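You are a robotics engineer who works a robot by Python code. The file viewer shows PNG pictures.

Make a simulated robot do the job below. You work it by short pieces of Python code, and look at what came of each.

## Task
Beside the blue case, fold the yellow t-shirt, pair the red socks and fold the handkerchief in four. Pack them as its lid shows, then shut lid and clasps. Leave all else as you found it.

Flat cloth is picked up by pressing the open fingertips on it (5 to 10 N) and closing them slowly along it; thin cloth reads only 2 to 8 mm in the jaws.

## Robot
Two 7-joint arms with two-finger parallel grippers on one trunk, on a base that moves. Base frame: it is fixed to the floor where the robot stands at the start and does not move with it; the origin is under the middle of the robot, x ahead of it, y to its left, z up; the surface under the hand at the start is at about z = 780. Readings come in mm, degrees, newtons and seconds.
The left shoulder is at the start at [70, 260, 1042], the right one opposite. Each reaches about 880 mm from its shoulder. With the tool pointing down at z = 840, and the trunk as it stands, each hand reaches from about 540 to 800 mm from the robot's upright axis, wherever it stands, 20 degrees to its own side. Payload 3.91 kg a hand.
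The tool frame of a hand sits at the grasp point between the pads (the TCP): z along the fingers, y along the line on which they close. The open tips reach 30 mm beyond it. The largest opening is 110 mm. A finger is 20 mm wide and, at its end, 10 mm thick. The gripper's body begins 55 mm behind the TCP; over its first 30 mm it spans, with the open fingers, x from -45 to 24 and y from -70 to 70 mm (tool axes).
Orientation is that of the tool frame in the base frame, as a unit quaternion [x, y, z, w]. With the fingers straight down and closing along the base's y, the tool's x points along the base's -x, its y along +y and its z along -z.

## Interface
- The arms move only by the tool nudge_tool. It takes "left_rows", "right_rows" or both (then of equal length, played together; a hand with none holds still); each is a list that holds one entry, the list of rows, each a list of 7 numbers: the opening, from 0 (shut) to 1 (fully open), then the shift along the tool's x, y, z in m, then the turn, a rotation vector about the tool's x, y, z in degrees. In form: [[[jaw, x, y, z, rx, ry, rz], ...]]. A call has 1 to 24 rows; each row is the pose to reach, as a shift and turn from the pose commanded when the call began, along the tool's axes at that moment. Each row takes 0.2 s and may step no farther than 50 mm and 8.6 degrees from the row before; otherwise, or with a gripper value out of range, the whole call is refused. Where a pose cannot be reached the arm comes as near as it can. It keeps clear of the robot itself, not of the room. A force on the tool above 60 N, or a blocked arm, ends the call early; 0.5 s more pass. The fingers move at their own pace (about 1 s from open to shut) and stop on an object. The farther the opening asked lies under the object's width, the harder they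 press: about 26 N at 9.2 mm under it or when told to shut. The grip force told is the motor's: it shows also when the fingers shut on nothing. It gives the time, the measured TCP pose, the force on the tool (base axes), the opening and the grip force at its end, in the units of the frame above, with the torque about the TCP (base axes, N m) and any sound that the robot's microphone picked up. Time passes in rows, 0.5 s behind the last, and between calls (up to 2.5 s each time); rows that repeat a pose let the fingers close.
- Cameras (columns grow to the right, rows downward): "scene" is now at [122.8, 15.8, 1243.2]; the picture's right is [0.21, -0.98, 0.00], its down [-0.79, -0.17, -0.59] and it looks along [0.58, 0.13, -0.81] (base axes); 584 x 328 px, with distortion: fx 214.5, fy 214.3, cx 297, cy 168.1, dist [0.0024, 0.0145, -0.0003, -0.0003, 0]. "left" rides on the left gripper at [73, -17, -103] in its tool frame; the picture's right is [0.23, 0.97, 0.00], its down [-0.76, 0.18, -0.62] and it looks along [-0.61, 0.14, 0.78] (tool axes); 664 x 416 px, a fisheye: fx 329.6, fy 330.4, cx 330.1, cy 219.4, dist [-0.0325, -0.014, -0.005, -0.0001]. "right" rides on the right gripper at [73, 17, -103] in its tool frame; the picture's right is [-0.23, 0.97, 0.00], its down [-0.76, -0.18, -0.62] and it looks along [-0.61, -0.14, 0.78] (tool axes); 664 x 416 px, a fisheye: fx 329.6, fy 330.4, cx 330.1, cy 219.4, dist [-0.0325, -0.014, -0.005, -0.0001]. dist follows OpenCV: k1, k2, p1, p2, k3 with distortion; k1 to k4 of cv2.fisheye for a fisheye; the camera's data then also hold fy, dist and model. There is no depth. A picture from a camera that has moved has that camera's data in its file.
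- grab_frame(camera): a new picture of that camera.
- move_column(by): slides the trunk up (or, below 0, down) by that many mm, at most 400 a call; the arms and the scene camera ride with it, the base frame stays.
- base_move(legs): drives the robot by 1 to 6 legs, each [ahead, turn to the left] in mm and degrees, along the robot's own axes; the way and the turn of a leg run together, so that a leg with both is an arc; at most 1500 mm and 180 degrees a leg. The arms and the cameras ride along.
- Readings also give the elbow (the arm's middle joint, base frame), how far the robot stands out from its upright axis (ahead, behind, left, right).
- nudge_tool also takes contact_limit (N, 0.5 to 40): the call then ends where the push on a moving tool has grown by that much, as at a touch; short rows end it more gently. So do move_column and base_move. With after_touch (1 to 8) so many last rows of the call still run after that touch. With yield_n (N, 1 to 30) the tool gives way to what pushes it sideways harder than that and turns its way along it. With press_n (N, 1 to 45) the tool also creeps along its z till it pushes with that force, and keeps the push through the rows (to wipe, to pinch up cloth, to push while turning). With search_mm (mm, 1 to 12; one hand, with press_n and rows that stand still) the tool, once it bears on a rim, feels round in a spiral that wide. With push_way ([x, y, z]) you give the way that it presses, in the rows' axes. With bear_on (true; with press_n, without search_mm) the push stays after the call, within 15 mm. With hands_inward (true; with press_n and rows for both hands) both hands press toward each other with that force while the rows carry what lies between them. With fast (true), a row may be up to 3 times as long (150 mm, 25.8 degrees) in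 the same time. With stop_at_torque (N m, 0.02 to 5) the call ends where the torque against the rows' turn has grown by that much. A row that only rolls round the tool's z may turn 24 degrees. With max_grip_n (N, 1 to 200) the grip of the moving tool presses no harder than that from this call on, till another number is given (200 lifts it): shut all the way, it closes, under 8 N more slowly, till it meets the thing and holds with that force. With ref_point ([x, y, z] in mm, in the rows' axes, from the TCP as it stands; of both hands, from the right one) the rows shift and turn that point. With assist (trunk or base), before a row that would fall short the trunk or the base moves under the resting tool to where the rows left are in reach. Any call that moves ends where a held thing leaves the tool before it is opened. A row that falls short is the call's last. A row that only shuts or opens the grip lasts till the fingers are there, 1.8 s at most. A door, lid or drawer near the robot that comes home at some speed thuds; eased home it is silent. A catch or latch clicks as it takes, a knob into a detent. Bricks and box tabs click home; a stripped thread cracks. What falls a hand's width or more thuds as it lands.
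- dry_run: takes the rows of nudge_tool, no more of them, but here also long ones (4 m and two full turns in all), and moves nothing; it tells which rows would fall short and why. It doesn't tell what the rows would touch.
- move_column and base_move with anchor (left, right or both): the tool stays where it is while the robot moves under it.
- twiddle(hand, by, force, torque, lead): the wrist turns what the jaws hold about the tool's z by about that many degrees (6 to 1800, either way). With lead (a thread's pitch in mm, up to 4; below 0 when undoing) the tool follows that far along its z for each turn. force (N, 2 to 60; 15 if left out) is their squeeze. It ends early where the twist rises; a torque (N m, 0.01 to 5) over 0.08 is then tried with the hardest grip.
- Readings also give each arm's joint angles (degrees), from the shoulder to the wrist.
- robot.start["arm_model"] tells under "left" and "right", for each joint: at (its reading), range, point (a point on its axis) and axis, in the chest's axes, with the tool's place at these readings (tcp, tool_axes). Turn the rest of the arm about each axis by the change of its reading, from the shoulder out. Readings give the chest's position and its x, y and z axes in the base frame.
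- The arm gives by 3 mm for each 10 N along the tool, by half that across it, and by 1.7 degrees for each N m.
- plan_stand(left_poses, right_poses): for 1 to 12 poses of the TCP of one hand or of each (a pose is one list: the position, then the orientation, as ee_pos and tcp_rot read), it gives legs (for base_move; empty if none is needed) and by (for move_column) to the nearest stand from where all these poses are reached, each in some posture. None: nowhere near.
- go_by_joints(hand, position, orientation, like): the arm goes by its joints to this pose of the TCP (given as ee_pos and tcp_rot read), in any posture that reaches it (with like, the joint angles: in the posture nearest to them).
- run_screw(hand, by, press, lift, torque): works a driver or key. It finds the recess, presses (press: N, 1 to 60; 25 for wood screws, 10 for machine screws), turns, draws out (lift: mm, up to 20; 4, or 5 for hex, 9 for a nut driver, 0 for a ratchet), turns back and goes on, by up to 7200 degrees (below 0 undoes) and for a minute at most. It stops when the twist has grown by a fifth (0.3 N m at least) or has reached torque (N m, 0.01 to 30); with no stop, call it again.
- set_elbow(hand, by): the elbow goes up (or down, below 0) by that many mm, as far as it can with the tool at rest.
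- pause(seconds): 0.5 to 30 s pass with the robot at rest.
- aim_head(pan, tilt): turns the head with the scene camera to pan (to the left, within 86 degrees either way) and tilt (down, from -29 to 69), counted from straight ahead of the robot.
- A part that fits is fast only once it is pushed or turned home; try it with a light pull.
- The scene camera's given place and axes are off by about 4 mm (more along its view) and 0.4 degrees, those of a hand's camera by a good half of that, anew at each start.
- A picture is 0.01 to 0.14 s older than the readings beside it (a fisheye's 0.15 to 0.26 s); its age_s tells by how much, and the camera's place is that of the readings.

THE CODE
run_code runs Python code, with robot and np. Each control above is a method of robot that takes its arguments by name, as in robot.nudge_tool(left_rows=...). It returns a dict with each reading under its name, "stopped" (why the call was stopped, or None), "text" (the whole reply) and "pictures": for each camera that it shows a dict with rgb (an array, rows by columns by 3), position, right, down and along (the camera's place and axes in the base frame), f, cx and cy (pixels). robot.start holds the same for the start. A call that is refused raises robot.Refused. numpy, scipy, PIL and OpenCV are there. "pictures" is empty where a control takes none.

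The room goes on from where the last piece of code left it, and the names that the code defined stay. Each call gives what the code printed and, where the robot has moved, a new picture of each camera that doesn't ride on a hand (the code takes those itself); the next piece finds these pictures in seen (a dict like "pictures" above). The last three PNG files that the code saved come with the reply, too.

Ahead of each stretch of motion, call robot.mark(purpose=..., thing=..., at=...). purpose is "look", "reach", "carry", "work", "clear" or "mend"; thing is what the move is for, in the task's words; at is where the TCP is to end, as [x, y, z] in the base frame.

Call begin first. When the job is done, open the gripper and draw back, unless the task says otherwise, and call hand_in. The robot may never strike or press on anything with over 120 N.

Request:
begin()

```text
The code runs in /workdir/runs/start0.
clock: 0.0
left_ee_pos: [522.7, 357.2, 981.3]
left_tcp_rot: [0.0, 1.0, 0.0, 0.0]
left_contact_force: [0.0, 0.0, 0.0]
left_ft_torque: [0.0, 0.0, 0.0]
left_finger_gap: 110.0
left_gripper_force: 0.1
left_joint angles: [138.2, 36.0, -133.6, 96.8, -74.7, 35.6, 140.9]
left_elbow: [299.0, 464.0, 1266.0]
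right_ee_pos: [555.2, -174.7, 1022.1]
right_tcp_rot: [0.0, 1.0, 0.0, -0.001]
right_contact_force: [0.0, 0.0, 0.0]
right_ft_torque: [0.0, 0.0, 0.0]
right_finger_gap: 110.0
right_gripper_force: 0.1
right_joint angles: [134.4, 13.5, -123.8, 84.7, -73.9, 44.6, 154.5]
right_elbow: [349.0, -323.0, 1292.0]
trunk travel left (down, up): [-552.0, 388.0]
robot x, y, heading: [-0.2, -2.0, -0.2]
stands out: [610.0, 280.0, 550.0, 400.0]
chest position: [0.2, 0.1, 1042.4]
chest axes: [[1.0, 0.0, -0.0002], [0.0, 1.0, -0.0001], [0.0002, 0.0001, 1.0]]
head pan, tilt: [12.2, 53.6]
at 0 s; pictures: scene
```

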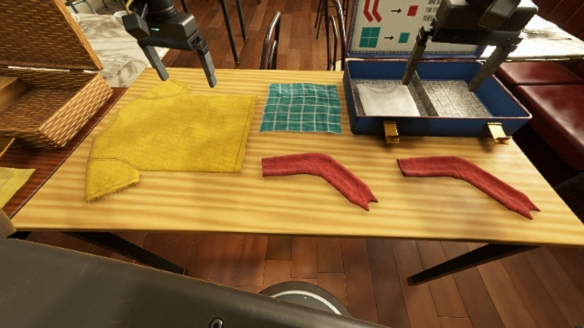

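```python
from PIL import Image
import cv2, json
print(robot.start.keys())
for k,v in robot.start.items():
    if k not in('pictures','text'): print(k,v)
pics={}
for c in ['scene','left','right']:
    r=robot.grab_frame(camera=c)
    p=r['pictures'][c]; pics[c]=p
    print(c,{k:v for k,v in p.items() if k!='rgb'})
    im=Image.fromarray(p['rgb']); im.resize((im.width*2,im.height*2),Image.LANCZOS).save(c+'.png')
```

```text
dict_keys(['stopped', 'text', 'clock', 'left_ee_pos', 'left_tcp_rot', 'left_contact_force', 'left_ft_torque', 'left_finger_gap', 'left_gripper_force', 'left_joint angles', 'left_elbow', 'right_ee_pos', 'right_tcp_rot', 'right_contact_force', 'right_ft_torque', 'right_finger_gap', 'right_gripper_force', 'right_joint angles', 'right_elbow', 'trunk travel left (down, up)', 'robot x, y, heading', 'stands out', 'chest position', 'chest axes', 'head pan, tilt', 'pictures', 'arm_model'])
stopped None
clock 0.0
left_ee_pos [522.7, 357.2, 981.3]
left_tcp_rot [0.0, 1.0, 0.0, 0.0]
left_contact_force [0.0, 0.0, 0.0]
left_ft_torque [0.0, 0.0, 0.0]
left_finger_gap 110.0
left_gripper_force 0.1
left_joint angles [138.2, 36.0, -133.6, 96.8, -74.7, 35.6, 140.9]
left_elbow [299.0, 464.0, 1266.0]
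right_ee_pos [555.2, -174.7, 1022.1]
right_tcp_rot [0.0, 1.0, 0.0, -0.001]
right_contact_force [0.0, 0.0, 0.0]
right_ft_torque [0.0, 0.0, 0.0]
right_finger_gap 110.0
right_gripper_force 0.1
right_joint angles [134.4, 13.5, -123.8, 84.7, -73.9, 44.6, 154.5]
right_elbow [349.0, -323.0, 1292.0]
trunk travel left (down, up) [-552.0, 388.0]
robot x, y, heading [-0.2, -2.0, -0.2]
stands out [610.0, 280.0, 550.0, 400.0]
chest position [0.2, 0.1, 1042.4]
chest axes [[1.0, 0.0, -0.0002], [0.0, 1.0, -0.0001], [0.0002, 0.0001, 1.0]]
head pan, tilt [12.2, 53.6]
arm_model {'left': {'at': [138.17, 35.96, -133.63, 96.85, -74.68, 35.58, 140.91], 'range': [[-66.0, 170.0], [-23.0, 147.0], [-147.0, 147.0], [2.0, 144.0], [-84.0, 84.0], [-115.0, 115.0], [-172.0, 172.0]], 'point': [[69.8, 187.7, 0.1], [69.8, 260.0, 0.1], [131.1, 326.7, 68.6], [298.8, 464.0, 224.0], [487.2, 328.7, 192.3], [522.2, 357.1, 129.3], [522.3, 357.1, 74.3]], 'axis': [[0.0, -1.0, -0.0001], [-0.7453, -0.0001, 0.6667], [-0.5397, -0.5871, -0.6033], [0.2694, 0.5586, -0.7845], [-0.6309, -0.5131, -0.5819], [-0.6305, 0.7762, -0.0008], [-0.0005, 0.0005, 1.0]], 'slides': [False, False, False, False, False, False, False], 'tcp': [522.3, 357.0, -60.7], 'tool_axes': [[-1.0, 0.0001, -0.0005], [0.0001, 1.0, -0.0005], [0.0005, -0.0005, -1.0]]}, 'right': {'at': [134.4, 13.51, -123.82, 84.72, -73.9, 44.6, 154.47], 'range': [[-66.0, 170.0], [-23.0, 147.0], [-147.0, 147.0], [2.0, 144.0], [-84.0, 84.0], [-115.0, 115.0], [-172.0, 172.0]], 'point': [[69.8, -187.9, 0.1], [69.8, -260.3, 0.1], [148.7, -286.8, 77.3], [349.0, -323.6, 249.4], [505.8, -151.4, 225.2], [554.9, -174.9, 170.0], [554.9, -174.9, 115.0]], 'axis': [[0.0, -1.0, -0.0001], [0.6998, 0.0001, -0.7143], [0.6946, -0.2336, 0.6804], [-0.4885, 0.5411, 0.6845], [0.643, -0.307, 0.7016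], [0.4312, 0.9022, -0.0004], [-0.0008, -0.0001, -1.0]], 'slides': [False, False, False, False, False, False, False], 'tcp': [554.7, -174.9, -20.0], 'tool_axes': [[-1.0, 0.0003, 0.0008], [0.0003, 1.0, -0.0001], [-0.0008, -0.0001, -1.0]]}}
scene {'position': array([ 122.8,   15.8, 1243.2]), 'right': array([ 2.114e-01, -9.774e-01,  1.000e-04]), 'down': array([-0.7871, -0.1703, -0.5929]), 'along': array([ 0.5795,  0.1253, -0.8053]), 'f': 214.5, 'cx': 297.0, 'cy': 168.1, 'fy': 214.3, 'dist': array([ 0.0024,  0.0145, -0.0003, -0.0003,  0.    ]), 'model': 'radial', 'age_s': 0.049}
left {'position': array([ 449.5,  340.5, 1083.6]), 'right': array([-2.284e-01,  9.736e-01,  1.000e-04]), 'down': array([0.7618, 0.1787, 0.6227]), 'along': array([ 0.6063,  0.1424, -0.7825]), 'f': 329.6, 'cx': 330.1, 'cy': 219.4, 'fy': 330.4, 'dist': array([-0.0325, -0.014 , -0.005 , -0.0001]), 'model': 'fisheye', 'age_s': 0.214}
right {'position': array([ 482.1, -157.5, 1125.4]), 'right': array([2.263e-01, 9.741e-01, 1.000e-04]), 'down': array([ 0.763 , -0.1773,  0.6215]), 'along': array([ 0.6054, -0.1406, -0.7833]), 'f': 329.6, 'cx': 330.1, 'cy': 219.4, 'fy': 330.4, 'dist': array([-0.0325, -0.014 , -0.005 , -0.0001]), 'model': 'fisheye', 'age_s': 0.227}
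at 0 s; pictures: scene.png, left.png, right.png
```

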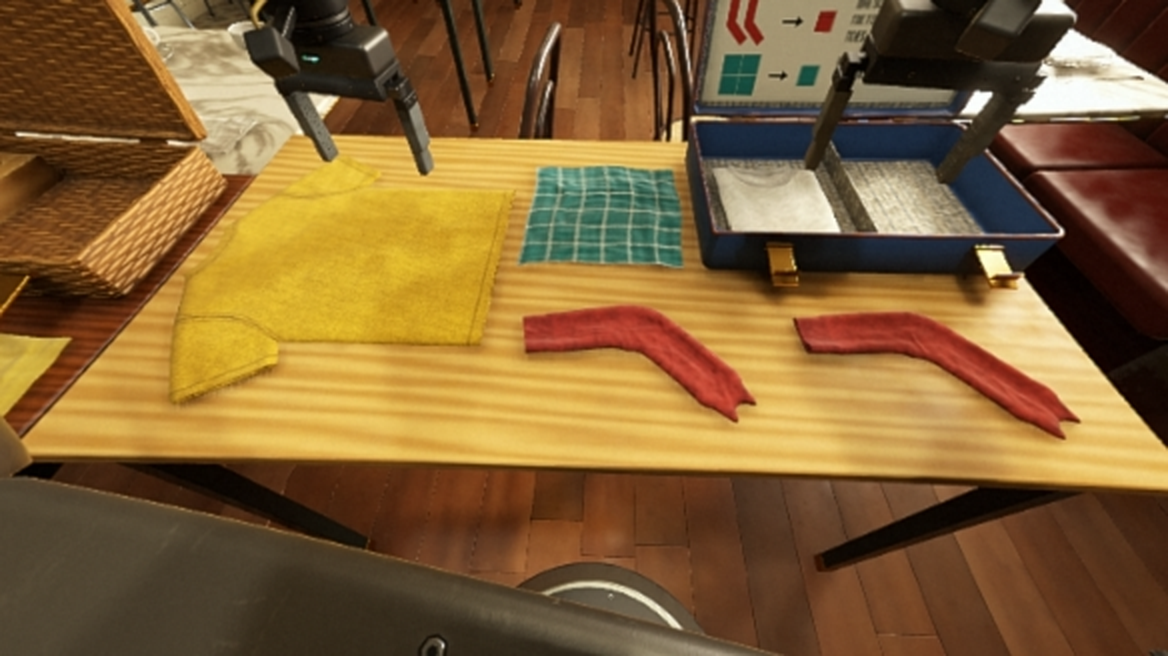

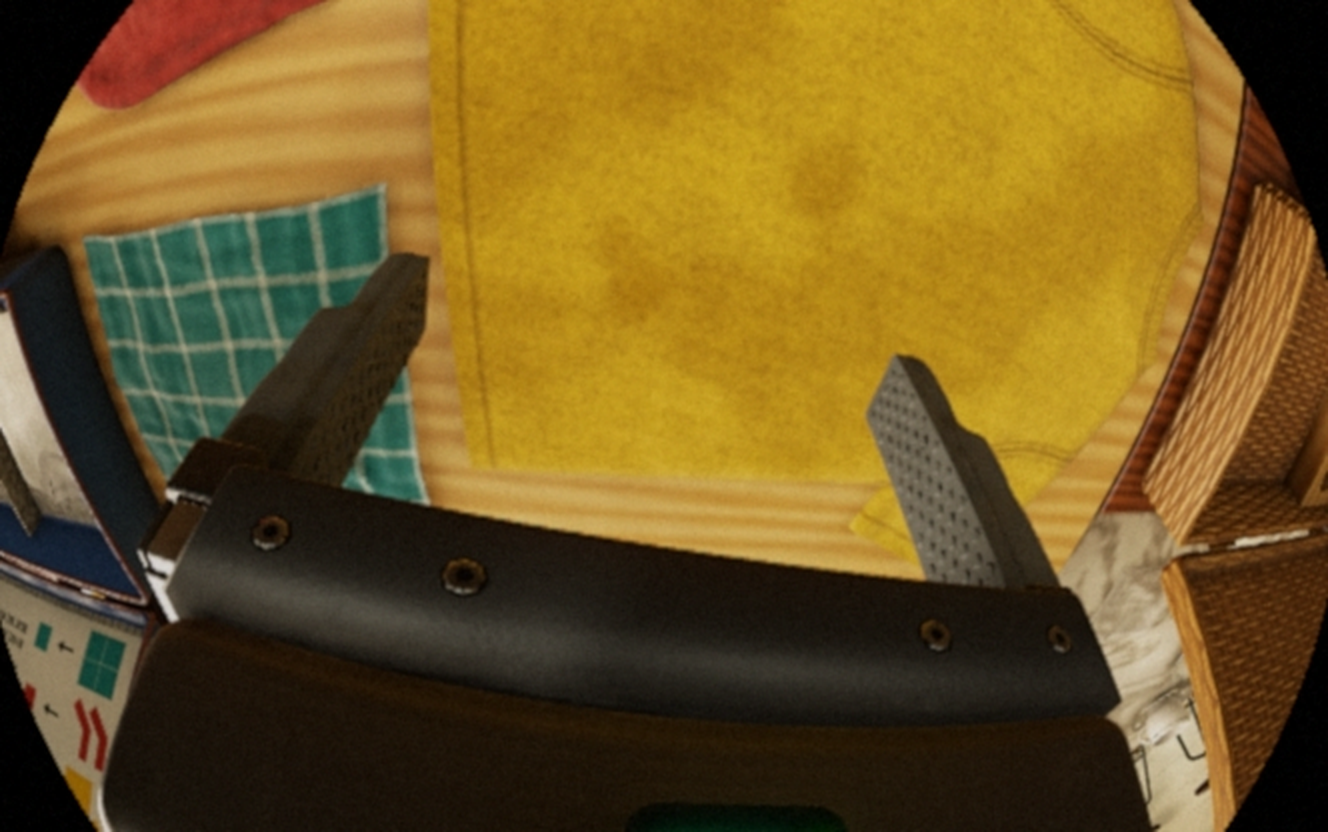

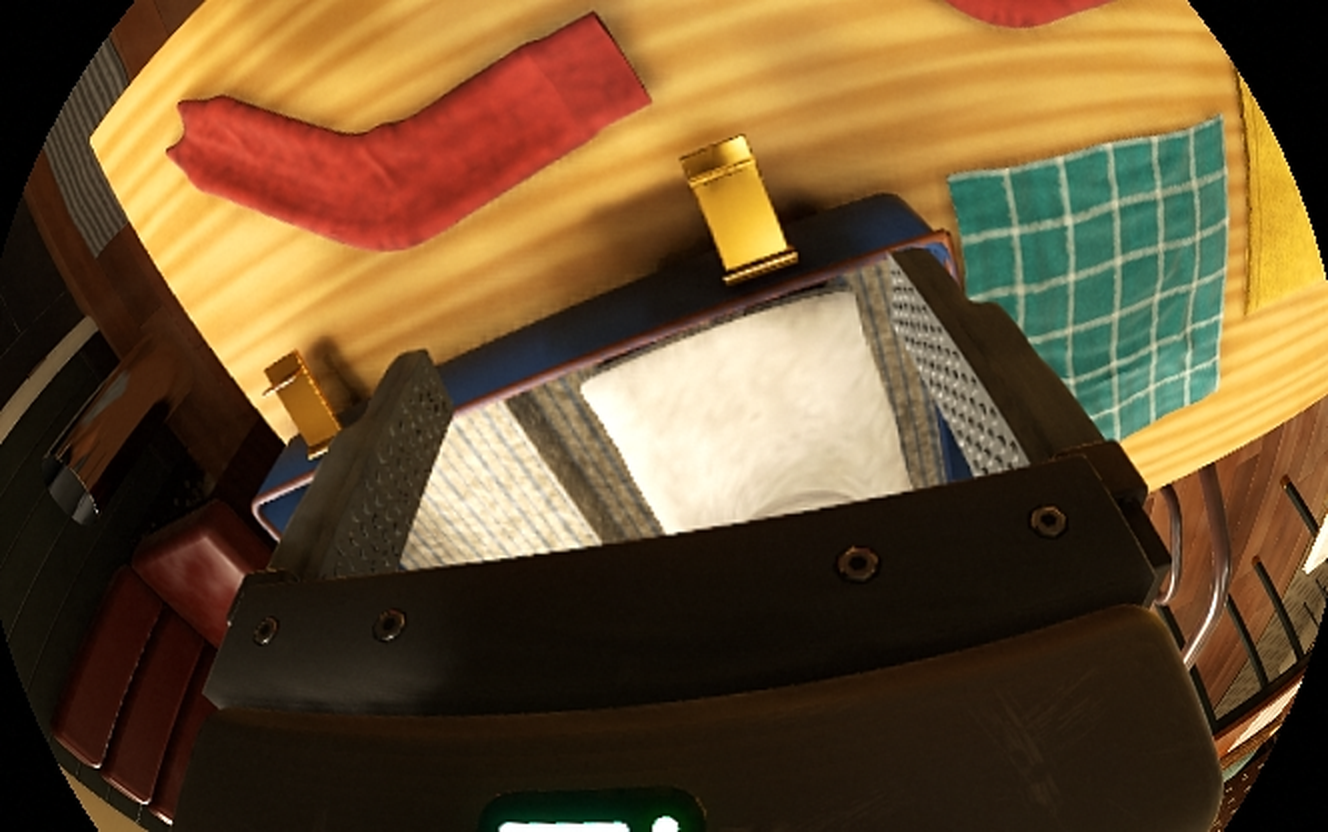

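```python
from scipy.spatial.transform import Rotation as R
import pickle
S={}
def upd(r):
    for k,v in r.items():
        if k not in('pictures','text'): S[k]=v
    return r
upd(robot.start)
def ray(p,u,v):
    K=np.array([[p['f'],0,p['cx']],[0,p.get('fy',p['f']),p['cy']],[0,0,1.]])
    pt=np.array([[[u,v]]],float)
    if p['model']=='fisheye':
        x=(u-p['cx'])/p['f'];y=(v-p['cy'])/p['fy'];td=np.hypot(x,y);t=td;k=p['dist']
        for _ in range(30):
            t=td/(1+k[0]*t**2+k[1]*t**4+k[2]*t**6+k[3]*t**8)
        s=np.sin(t)/max(td,1e-9)
        d=np.array([x*s,y*s,np.cos(t)])
    else:
        x,y=cv2.undistortPoints(pt,K,np.array(p['dist']))[0,0]; d=np.array([x,y,1.])
    d=d[0]*p['right']+d[1]*p['down']+d[2]*p['along']
    return d/np.linalg.norm(d)
def onz(p,u,v,z=780):
    d=ray(p,u,v); return p['position']+d*(z-p['position'][2])/d[2]
def proj(p,X):
    X=np.asarray(X,float); D=X-p['position']
    x=D@p['right'];y=D@p['down'];z=D@p['along'];k=p['dist']
    if p['model']=='fisheye':
        r=np.hypot(x,y)+1e-9;t=np.arctan2(r,z);td=t*(1+k[0]*t**2+k[1]*t**4+k[2]*t**6+k[3]*t**8)
        u=p['f']*td*x/r+p['cx'];v=p['fy']*td*y/r+p['cy']
        bad=t>1.25
    else:
        bad=z<=1
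        z=np.maximum(z,1)
        x=x/z;y=y/z;r2=x*x+y*y;g=1+k[0]*r2+k[1]*r2**2+k[4]*r2**3
        u=p['f']*(x*g+2*k[2]*x*y+k[3]*(r2+2*x*x))+p['cx'];v=p['fy']*(y*g+k[2]*(r2+2*y*y)+2*k[3]*x*y)+p['cy']
    u=np.where(bad,-1000,u);v=np.where(bad,-1000,v)
    return np.stack([u,v],-1)
def tri(obs):
    A=np.zeros((3,3));b=np.zeros(3)
    for p,u,v in obs:
        d=ray(p,u,v);M=np.eye(3)-np.outer(d,d);A+=M;b+=M@p['position']
    X=np.linalg.solve(A,b)
    return X,[np.round(proj(p,X)-[u,v],1) for p,u,v in obs]
def ortho(p,xr=(280,900),yr=(-620,720),z=780,s=1.0,name=None,grid=50):
    xs=np.arange(xr[1],xr[0],-1/s);ys=np.arange(yr[1],yr[0],-1/s)
    Y,X=np.meshgrid(ys,xs);P=np.stack([X,Y,np.full_like(X,z)],-1)
    uv=proj(p,P).astype(np.float32)
    im=cv2.remap(np.ascontiguousarray(p['rgb']),uv[...,0],uv[...,1],cv2.INTER_CUBIC)
    if grid:
        ov=im.copy()
        for x in range(int(np.ceil(xr[0]/grid)*grid),int(xr[1])+1,grid):
            r=int(round((xr[1]-x)*s));cv2.line(ov,(0,r),(im.shape[1],r),(255,255,255),1)
        for y in range(int(np.ceil(yr[0]/grid)*grid),int(yr[1])+1,grid):
            c=int(round((yr[1]-y)*s));cv2.line(ov,(c,0),(c,im.shape[0]),(255,255,255),1)
        im=cv2.addWeighted(im,.72,ov,.28,0)
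        for x in range(int(np.ceil(xr[0]/grid)*grid),int(xr[1])+1,grid):
            r=int(round((xr[1]-x)*s));cv2.putText(im,str(x),(2,r-2),0,.4,(0,255,255),1)
        for y in range(int(np.ceil(yr[0]/grid)*grid),int(yr[1])+1,grid):
            c=int(round((yr[1]-y)*s));cv2.putText(im,str(y),(c+2,12),0,.4,(0,255,255),1)
    if name: Image.fromarray(im).save(name)
    return im
def show(p,name,s=2,box=None,rot=False):
    im=Image.fromarray(p['rgb'])
    if box: im=im.crop(box)
    im=im.resize((int(im.width*s),int(im.height*s)),Image.LANCZOS)
    if rot: im=im.rotate(180)
    im.save(name)
def grab(c): 
    r=robot.grab_frame(camera=c); return r['pictures'][c]
def grabavg(c,n=4):
    ps=[grab(c) for _ in range(n)]; p=dict(ps[-1]); p['rgb']=np.mean([q['rgb'] for q in ps],0).round().astype(np.uint8); return p
P0=pics
ortho(P0['scene'],name='o.png')
robot.mark(purpose='look',thing='lid of the blue case',at=S['right_ee_pos'])
r=upd(robot.aim_head(pan=-15,tilt=25)); print(r['text'])
p1=grabavg('scene'); show(p1,'scene.png',2.5)
```

```text
clock: 1.3
left_ee_pos: [522.7, 357.2, 981.3]
left_tcp_rot: [0.0, 1.0, 0.0, 0.0]
left_contact_force: [-0.1, -0.1, 0.1]
left_ft_torque: [0.01, -0.01, 0.0]
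left_finger_gap: 110.0
left_gripper_force: 0.1
left_joint angles: [138.2, 36.0, -133.6, 96.8, -74.7, 35.6, 140.9]
left_elbow: [299.0, 464.0, 1266.0]
right_ee_pos: [555.2, -174.7, 1022.1]
right_tcp_rot: [0.0, 1.0, 0.0, -0.001]
right_contact_force: [0.1, 0.0, 0.0]
right_ft_torque: [0.0, 0.01, 0.0]
right_finger_gap: 110.0
right_gripper_force: 0.0
right_joint angles: [134.4, 13.5, -123.8, 84.7, -73.9, 44.6, 154.5]
right_elbow: [349.0, -323.0, 1292.0]
trunk travel left (down, up): [-552.0, 388.0]
robot x, y, heading: [-0.2, -2.0, -0.2]
stands out: [610.0, 280.0, 550.0, 400.0]
chest position: [0.2, 0.1, 1042.4]
chest axes: [[1.0, 0.0, -0.0002], [0.0, 1.0, -0.0001], [0.0002, 0.0001, 1.0]]
head pan, tilt: [-14.9, 25.1]
at 1 s; pictures: scene, o.png, scene.png
```

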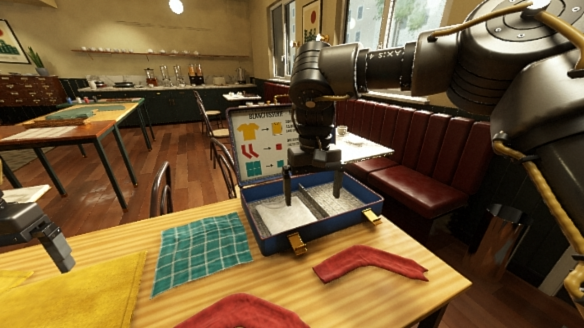

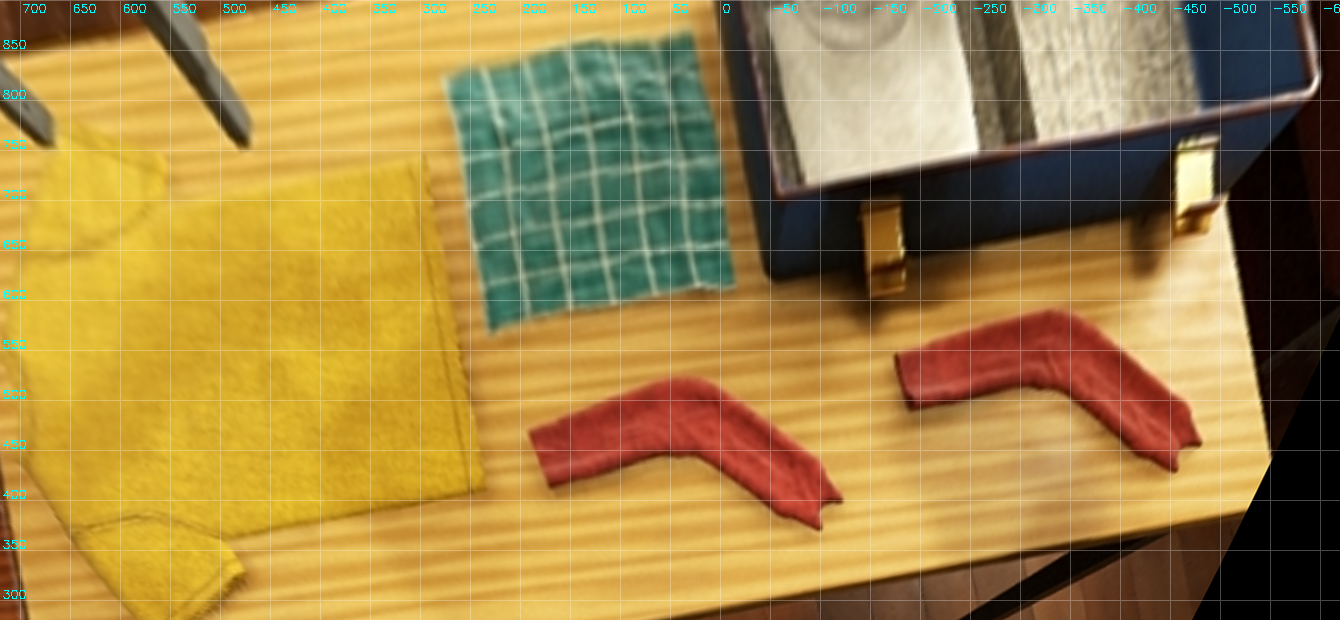

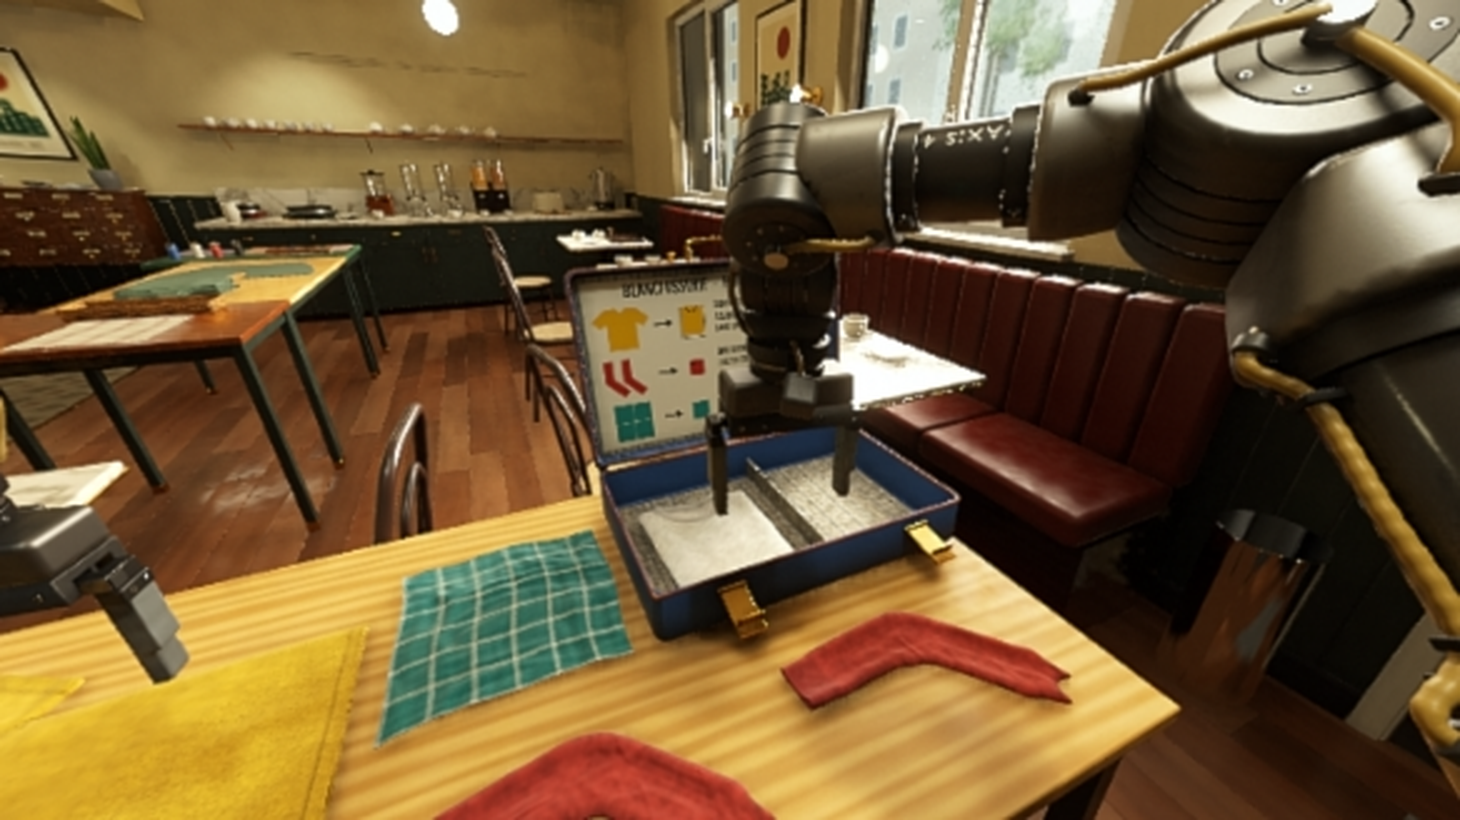

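```python
show(p1,'a.png',8,box=(215,90,395,260))
ortho(P0['scene'],xr=(200,1000),yr=(-600,850),name='o.png')
show(P0['left'],'b.png',5,box=(0,250,160,416),rot=True)
```

```text
at 1 s; pictures: a.png, o.png, b.png
```

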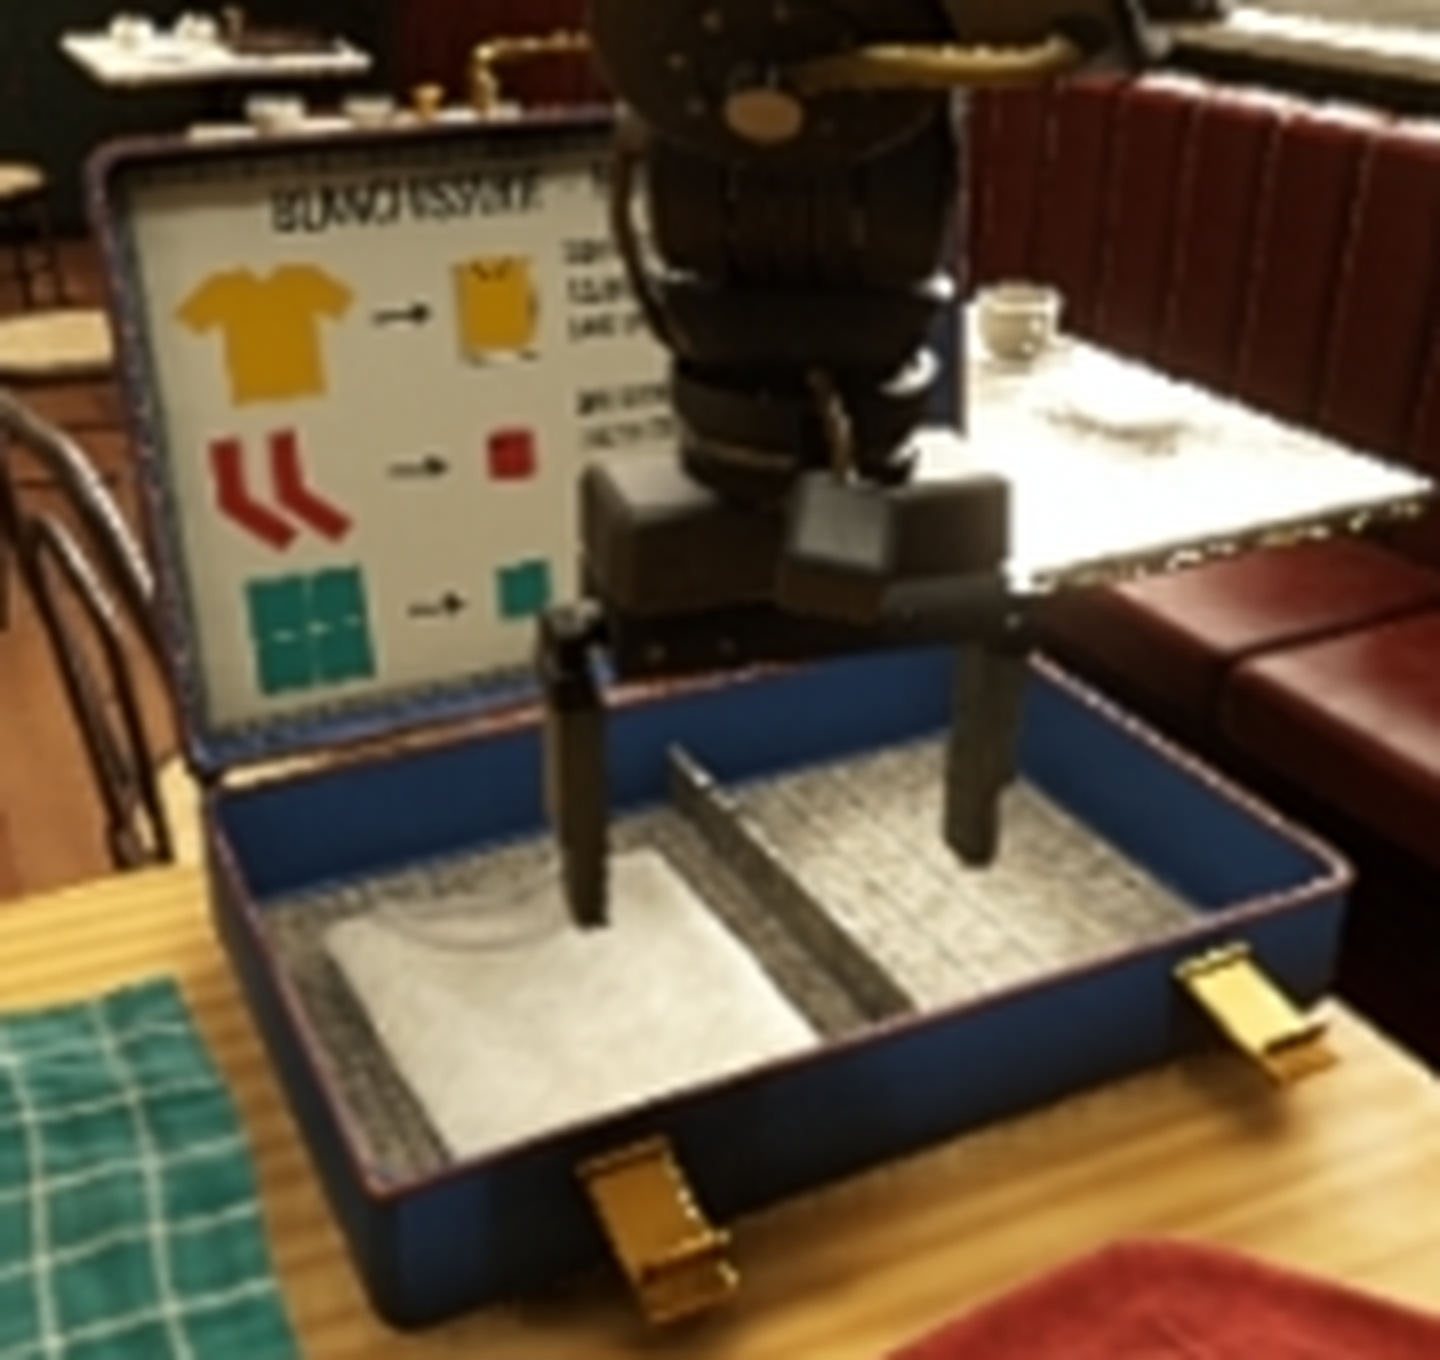

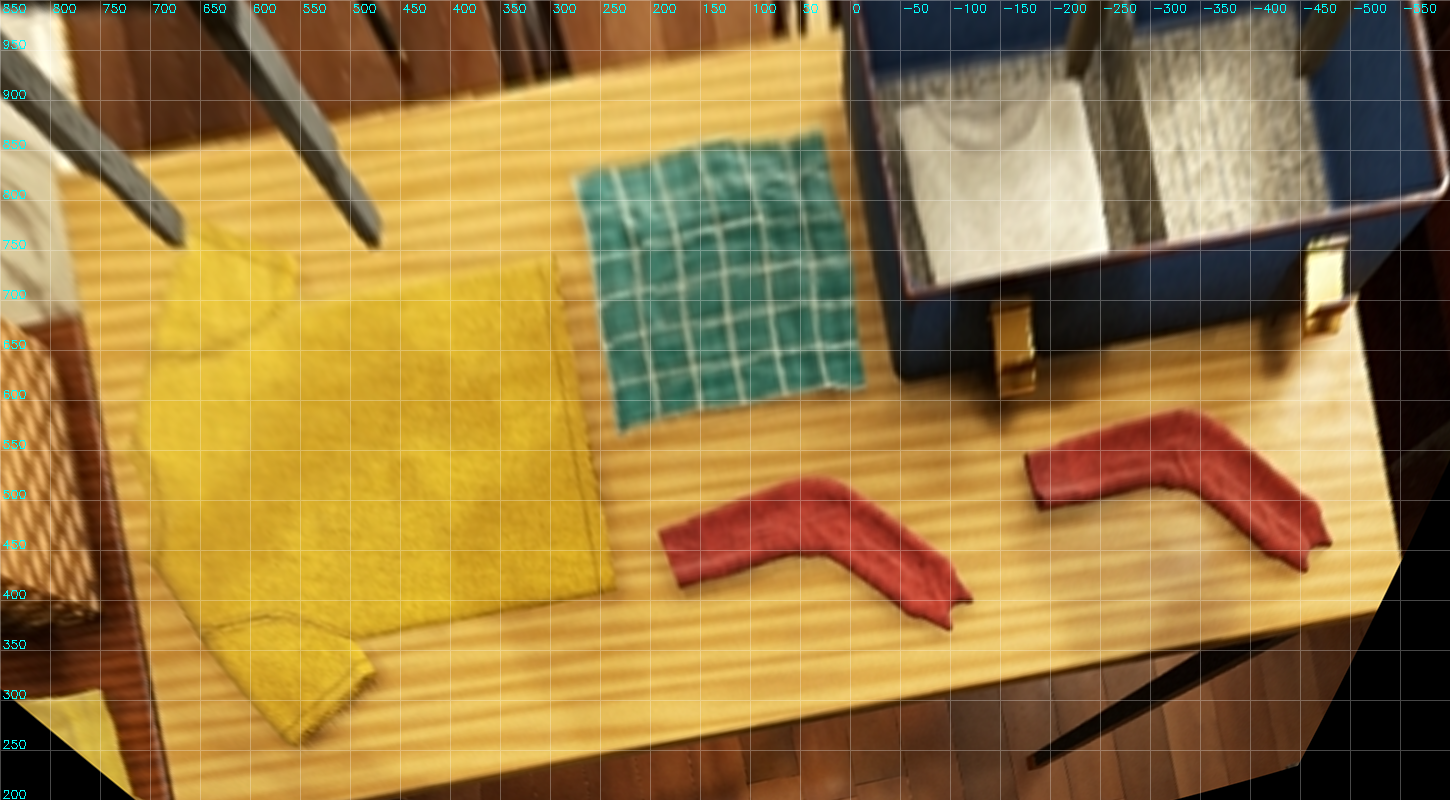

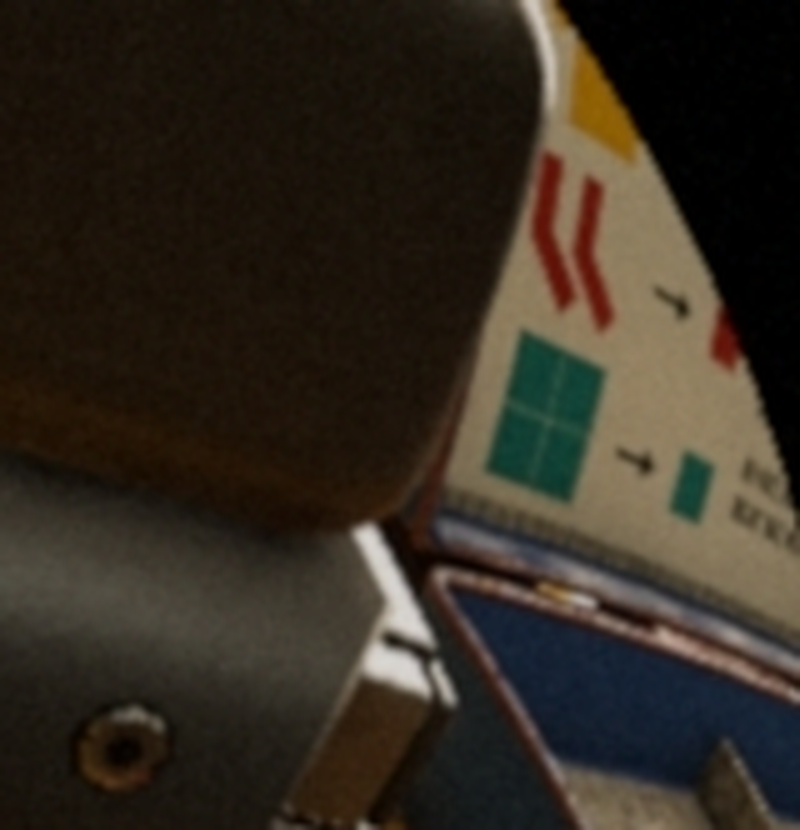

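```python
from scipy.spatial.transform import Slerp
from scipy.optimize import least_squares
np.set_printoptions(precision=1,suppress=True,linewidth=160)
RD=R.from_quat([0,1,0,0])
def ori(yaw=0,pitch=0,roll=0):
    # yaw about base z; pitch>0 tips the fingers forward (away from camera side); roll about tool x
    return R.from_euler('z',yaw,degrees=True)*R.from_euler('y',-pitch,degrees=True)*R.from_euler('x',roll,degrees=True)*RD
def cur(h): return np.array(S[h+'_ee_pos'],float),R.from_quat(S[h+'_tcp_rot'])
JAW={'left':1.0,'right':1.0}
def brief(r):
    o='t=%.1f stopped=%s'%(r['clock'],r['stopped'])
    for h in('left','right'):
        o+='\n %s p=%s q=%s F=%s gap=%s grip=%s J=%s'%(h,r[h+'_ee_pos'],r[h+'_tcp_rot'],r[h+'_contact_force'],r[h+'_finger_gap'],r[h+'_gripper_force'],r[h+'_joint angles'])
    known=('clock','left_','right_','trunk travel','robot x','stands out','chest','head pan')
    for l in r['text'].split('\n'):
        if not l.startswith(known) and l.strip(): o+='\n  >'+l
    print(o)
def torows(h,poses):
    p0,R0=cur(h);rows=[]
    for p,Q,j in poses:
        d=R0.inv().apply(np.array(p,float)-p0)/1000; rv=(R0.inv()*Q).as_rotvec(degrees=True)
        rows.append([float(j)]+[round(float(x),5) for x in d]+[round(float(x),3) for x in rv])
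    return rows
def nsteps(a,b,step,rstep):
    return max(1,int(np.ceil(max(np.linalg.norm(np.array(b[0])-a[0])/step,np.degrees((a[1].inv()*b[1]).magnitude())/rstep)-1e-6)))
def seg(a,b,n):
    sl=Slerp([0,1],R.concatenate([a[1],b[1]]))
    return [(np.array(a[0],float)+(np.array(b[0],float)-a[0])*t,sl(t),a[2]+(b[2]-a[2])*t) for t in np.arange(1,n+1)/n]
def here(h): p,Q=cur(h); return (p,Q,JAW[h])
def path(h,wps,step=42,rstep=7.8,start=None):
    a=start or here(h);out=[]
    for w in wps:
        n=w[3] if len(w)>3 else nsteps(a,w,step,rstep)
        out+=seg(a,w,n);a=(np.array(w[0],float),w[1],w[2])
    return out
def path2(wl,wr,step=42,rstep=7.8):
    a=here('left');b=here('right');L=[];Rr=[]
    for x,y in zip(wl,wr):
        n=max(nsteps(a,x,step,rstep),nsteps(b,y,step,rstep))
        L+=seg(a,x,n);Rr+=seg(b,y,n);a=L[-1];b=Rr[-1]
    return L,Rr
def play(left=None,right=None,quiet=False,**kw):
    n=len(left or right);i=0
    nc=int(np.ceil(n/24));per=int(np.ceil(n/nc))
    while i<n:
        a={}
        if left: a['left_rows']=[torows('left',left[i:i+per])]
        if right: a['right_rows']=[torows('right',right[i:i+per])]
        r=upd(robot.nudge_tool(**a,**kw))
        if left: JAW['left']=left[i:i+per][-1][2]
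        if right: JAW['right']=right[i:i+per][-1][2]
        i+=per
        if r['stopped']: break
    if not quiet or r['stopped']: brief(r)
    return r
def dry(left=None,right=None):
    a={}
    if left: a['left_rows']=[torows('left',left)]
    if right: a['right_rows']=[torows('right',right)]
    r=robot.dry_run(**a); 
    known=('clock','left_','right_','trunk travel','robot x','stands out','chest','head pan')
    print('\n'.join(l for l in r['text'].split('\n') if not l.startswith(known)))
    return r
AM=robot.start['arm_model']
def fk(h,q):
    m=AM[h];Rm=np.eye(3);t=np.zeros(3);pts=[]
    for i in range(7):
        ax=np.array(m['axis'][i]);ax=ax/np.linalg.norm(ax);pt=np.array(m['point'][i])
        pts.append(Rm@pt+t)
        Ri=R.from_rotvec(ax*np.radians(q[i]-m['at'][i])).as_matrix()
        t=Rm@(pt-Ri@pt)+t;Rm=Rm@Ri
    return Rm@np.array(m['tcp'])+t, Rm@np.array(m['tool_axes']).T, np.array(pts)
def chest(stand=None):
    if stand is None:
        return np.array(S['chest position']),np.array(S['chest axes']).T
    x,y,hd,z=stand
    return np.array([x,y,z],float),R.from_euler('z',hd,degrees=True).as_matrix()
def ik(h,p,Q,q0=None,stand=None,margin=3):
    c,C=chest(stand);pc=C.T@(np.array(p,float)-c);Rc=C.T@Q.as_matrix()
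    rg=np.array(AM[h]['range']);lo=rg[:,0]+margin;hi=rg[:,1]-margin
    q0=np.clip(np.array(q0 if q0 is not None else S[h+'_joint angles'],float),lo+.1,hi-.1)
    def f(q):
        a,B,_=fk(h,q)
        return np.r_[a-pc,R.from_matrix(B@Rc.T).as_rotvec(degrees=True)*4,(q-q0)*0.01]
    s=least_squares(f,q0,bounds=(lo,hi),max_nfev=60)
    e=s.fun
    return s.x,np.linalg.norm(e[:3]),np.linalg.norm(e[3:6])/4
# case geometry
for nm,a,b in [('rim FL',(357,117),(262,239)),('rim FR',(531,117),(383.5,199.5)),('rim BL',(345.5,60),(241.5,189.5))]:
    print(nm,tri([(P0['scene'],*a),(p1,*b)]))
for nm,a,b,c in [('rim FL',(357,117),(262,239),(474,117)),('rim FR',(531,117),(383.5,199.5),(126,252)),('hank NL',(260,132),(150.5,297.5),(611,58)),('hank NR',(341,133),(253,261),(474,88))]:
    print(nm,tri([(P0['scene'],*a),(p1,*b),(P0['right'],*c)]))
tgt=([660,-230,1010],ori(8,60),1.0)
print(ik('right',tgt[0],tgt[1]))
dry(right=path('right',[tgt]))
```

```text
rim FL (array([604.9, -46.8, 855.7]), [array([-0., -0.]), array([ 0., -0.])])
rim FR (array([ 674.2, -476. ,  869.8]), [array([0.5, 0.5]), array([-0.5, -0.2])])
rim BL (array([894.9,   4.3, 857.9]), [array([1. , 0.9]), array([-1.2, -0.5])])
rim FL (array([605.8, -47.6, 854.1]), [array([0.1, 0.3]), array([0.3, 0.2]), array([1.7, 1.1])])
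rim FR (array([ 673.8, -475.1,  869.3]), [array([-0. ,  0.7]), array([-0.6, -0. ]), array([-1.,  1.])])
hank NL (array([559.1, 225.9, 784. ]), [array([-0.4,  0.8]), array([ 1.3, -0.6]), array([1.4, 1.1])])
hank NR (array([601.3, -16.8, 786.8]), [array([0.5, 1.5]), array([ 0.2, -0.7]), array([3.1, 1.6])])
(array([ 128.3,   36.4, -123.6,  112.5,  -43.5,  -30. ,  151.8]), np.float64(0.0017230508498036247), np.float64(0.0009259552513931662))
every row is in reach
at 1 s; pictures: scene
```

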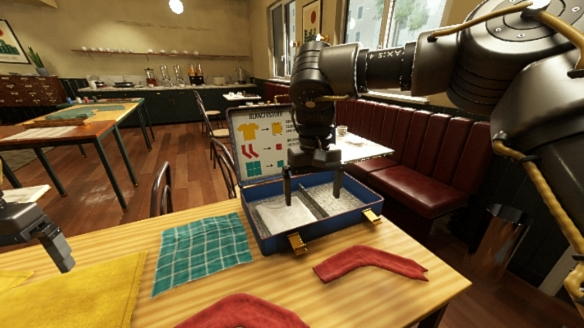

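```python
tgt=([700,-260,1050],ori(12,62),1.0)
pp=path('right',[tgt]); dry(right=pp)
robot.mark(purpose='look',thing='packing card in the lid of the blue case',at=tgt[0])
play(right=pp)
pr=grabavg('right'); show(pr,'right.png',2.2,rot=True)
p2=grabavg('scene'); show(p2,'scene.png',2.5)
```

```text
every row is in reach
t=3.7 stopped=None
 left p=[522.6, 357.7, 981.2] q=[0.0, 1.0, -0.001, 0.0] F=[-0.2, 0.0, 0.1] gap=110.0 grip=0.1 J=[138.2, 35.9, -133.6, 96.8, -74.7, 35.6, 140.8]
 right p=[699.7, -259.3, 1051.2] q=[-0.088, 0.853, 0.053, 0.512] F=[-0.1, -0.1, 0.1] gap=110.0 grip=0.1 J=[126.6, 41.3, -118.9, 102.1, -38.6, -20.6, 136.1]
  >right joints allow a turn about the tool's z of: [40.0, -310.0]
at 4 s; pictures: scene, right.png, scene.png
```

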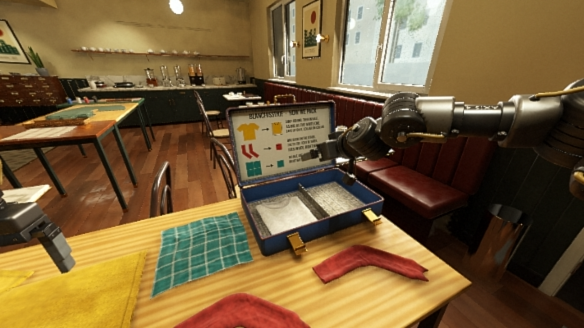

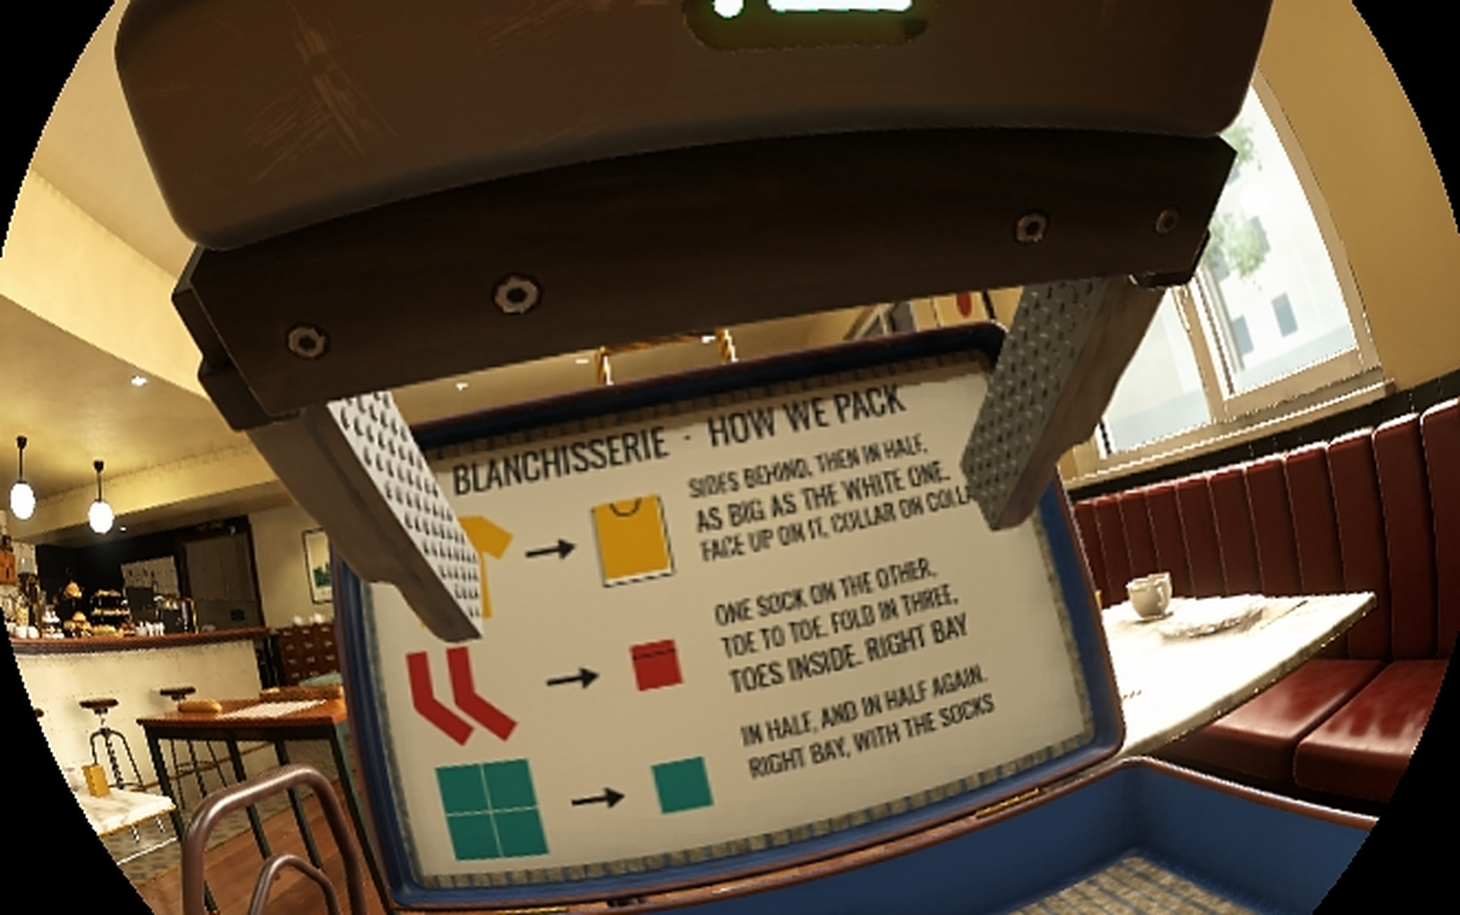

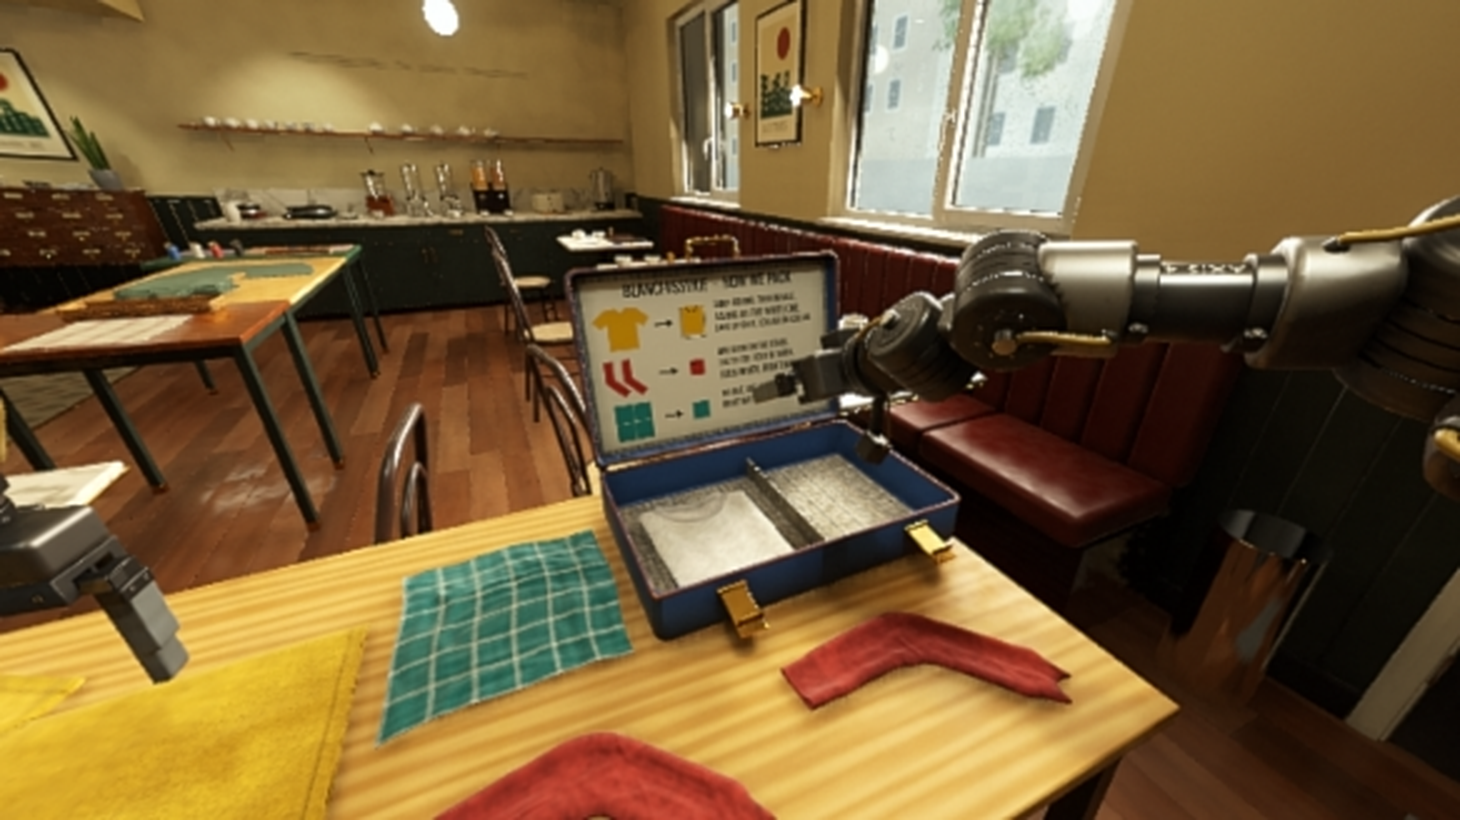

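```python
PR1=pr
robot.mark(purpose='look',thing='yellow t-shirt',at=S['left_ee_pos'])
upd(robot.aim_head(pan=52,tilt=48))
p3=grabavg('scene'); show(p3,'scene.png',2.5)
pl=grabavg('left',6); PL0=pl
ortho(pl,xr=(350,850),yr=(150,800),s=2,name='o.png',z=783)
print(onz(P0['scene'],185,272,0),onz(P0['scene'],410,282,0))
for uv in [(262,288),(300,281),(345,315)]: print(onz(P0['scene'],*uv,z=250))
```

```text
[225.1 643.2  -0. ] [ 427.3 -514.4    0. ]
[215.1 181.2 250. ]
[272.4  35.3 250. ]
[ 196.2 -155.6  250. ]
at 5 s; pictures: scene, scene.png, o.png
```

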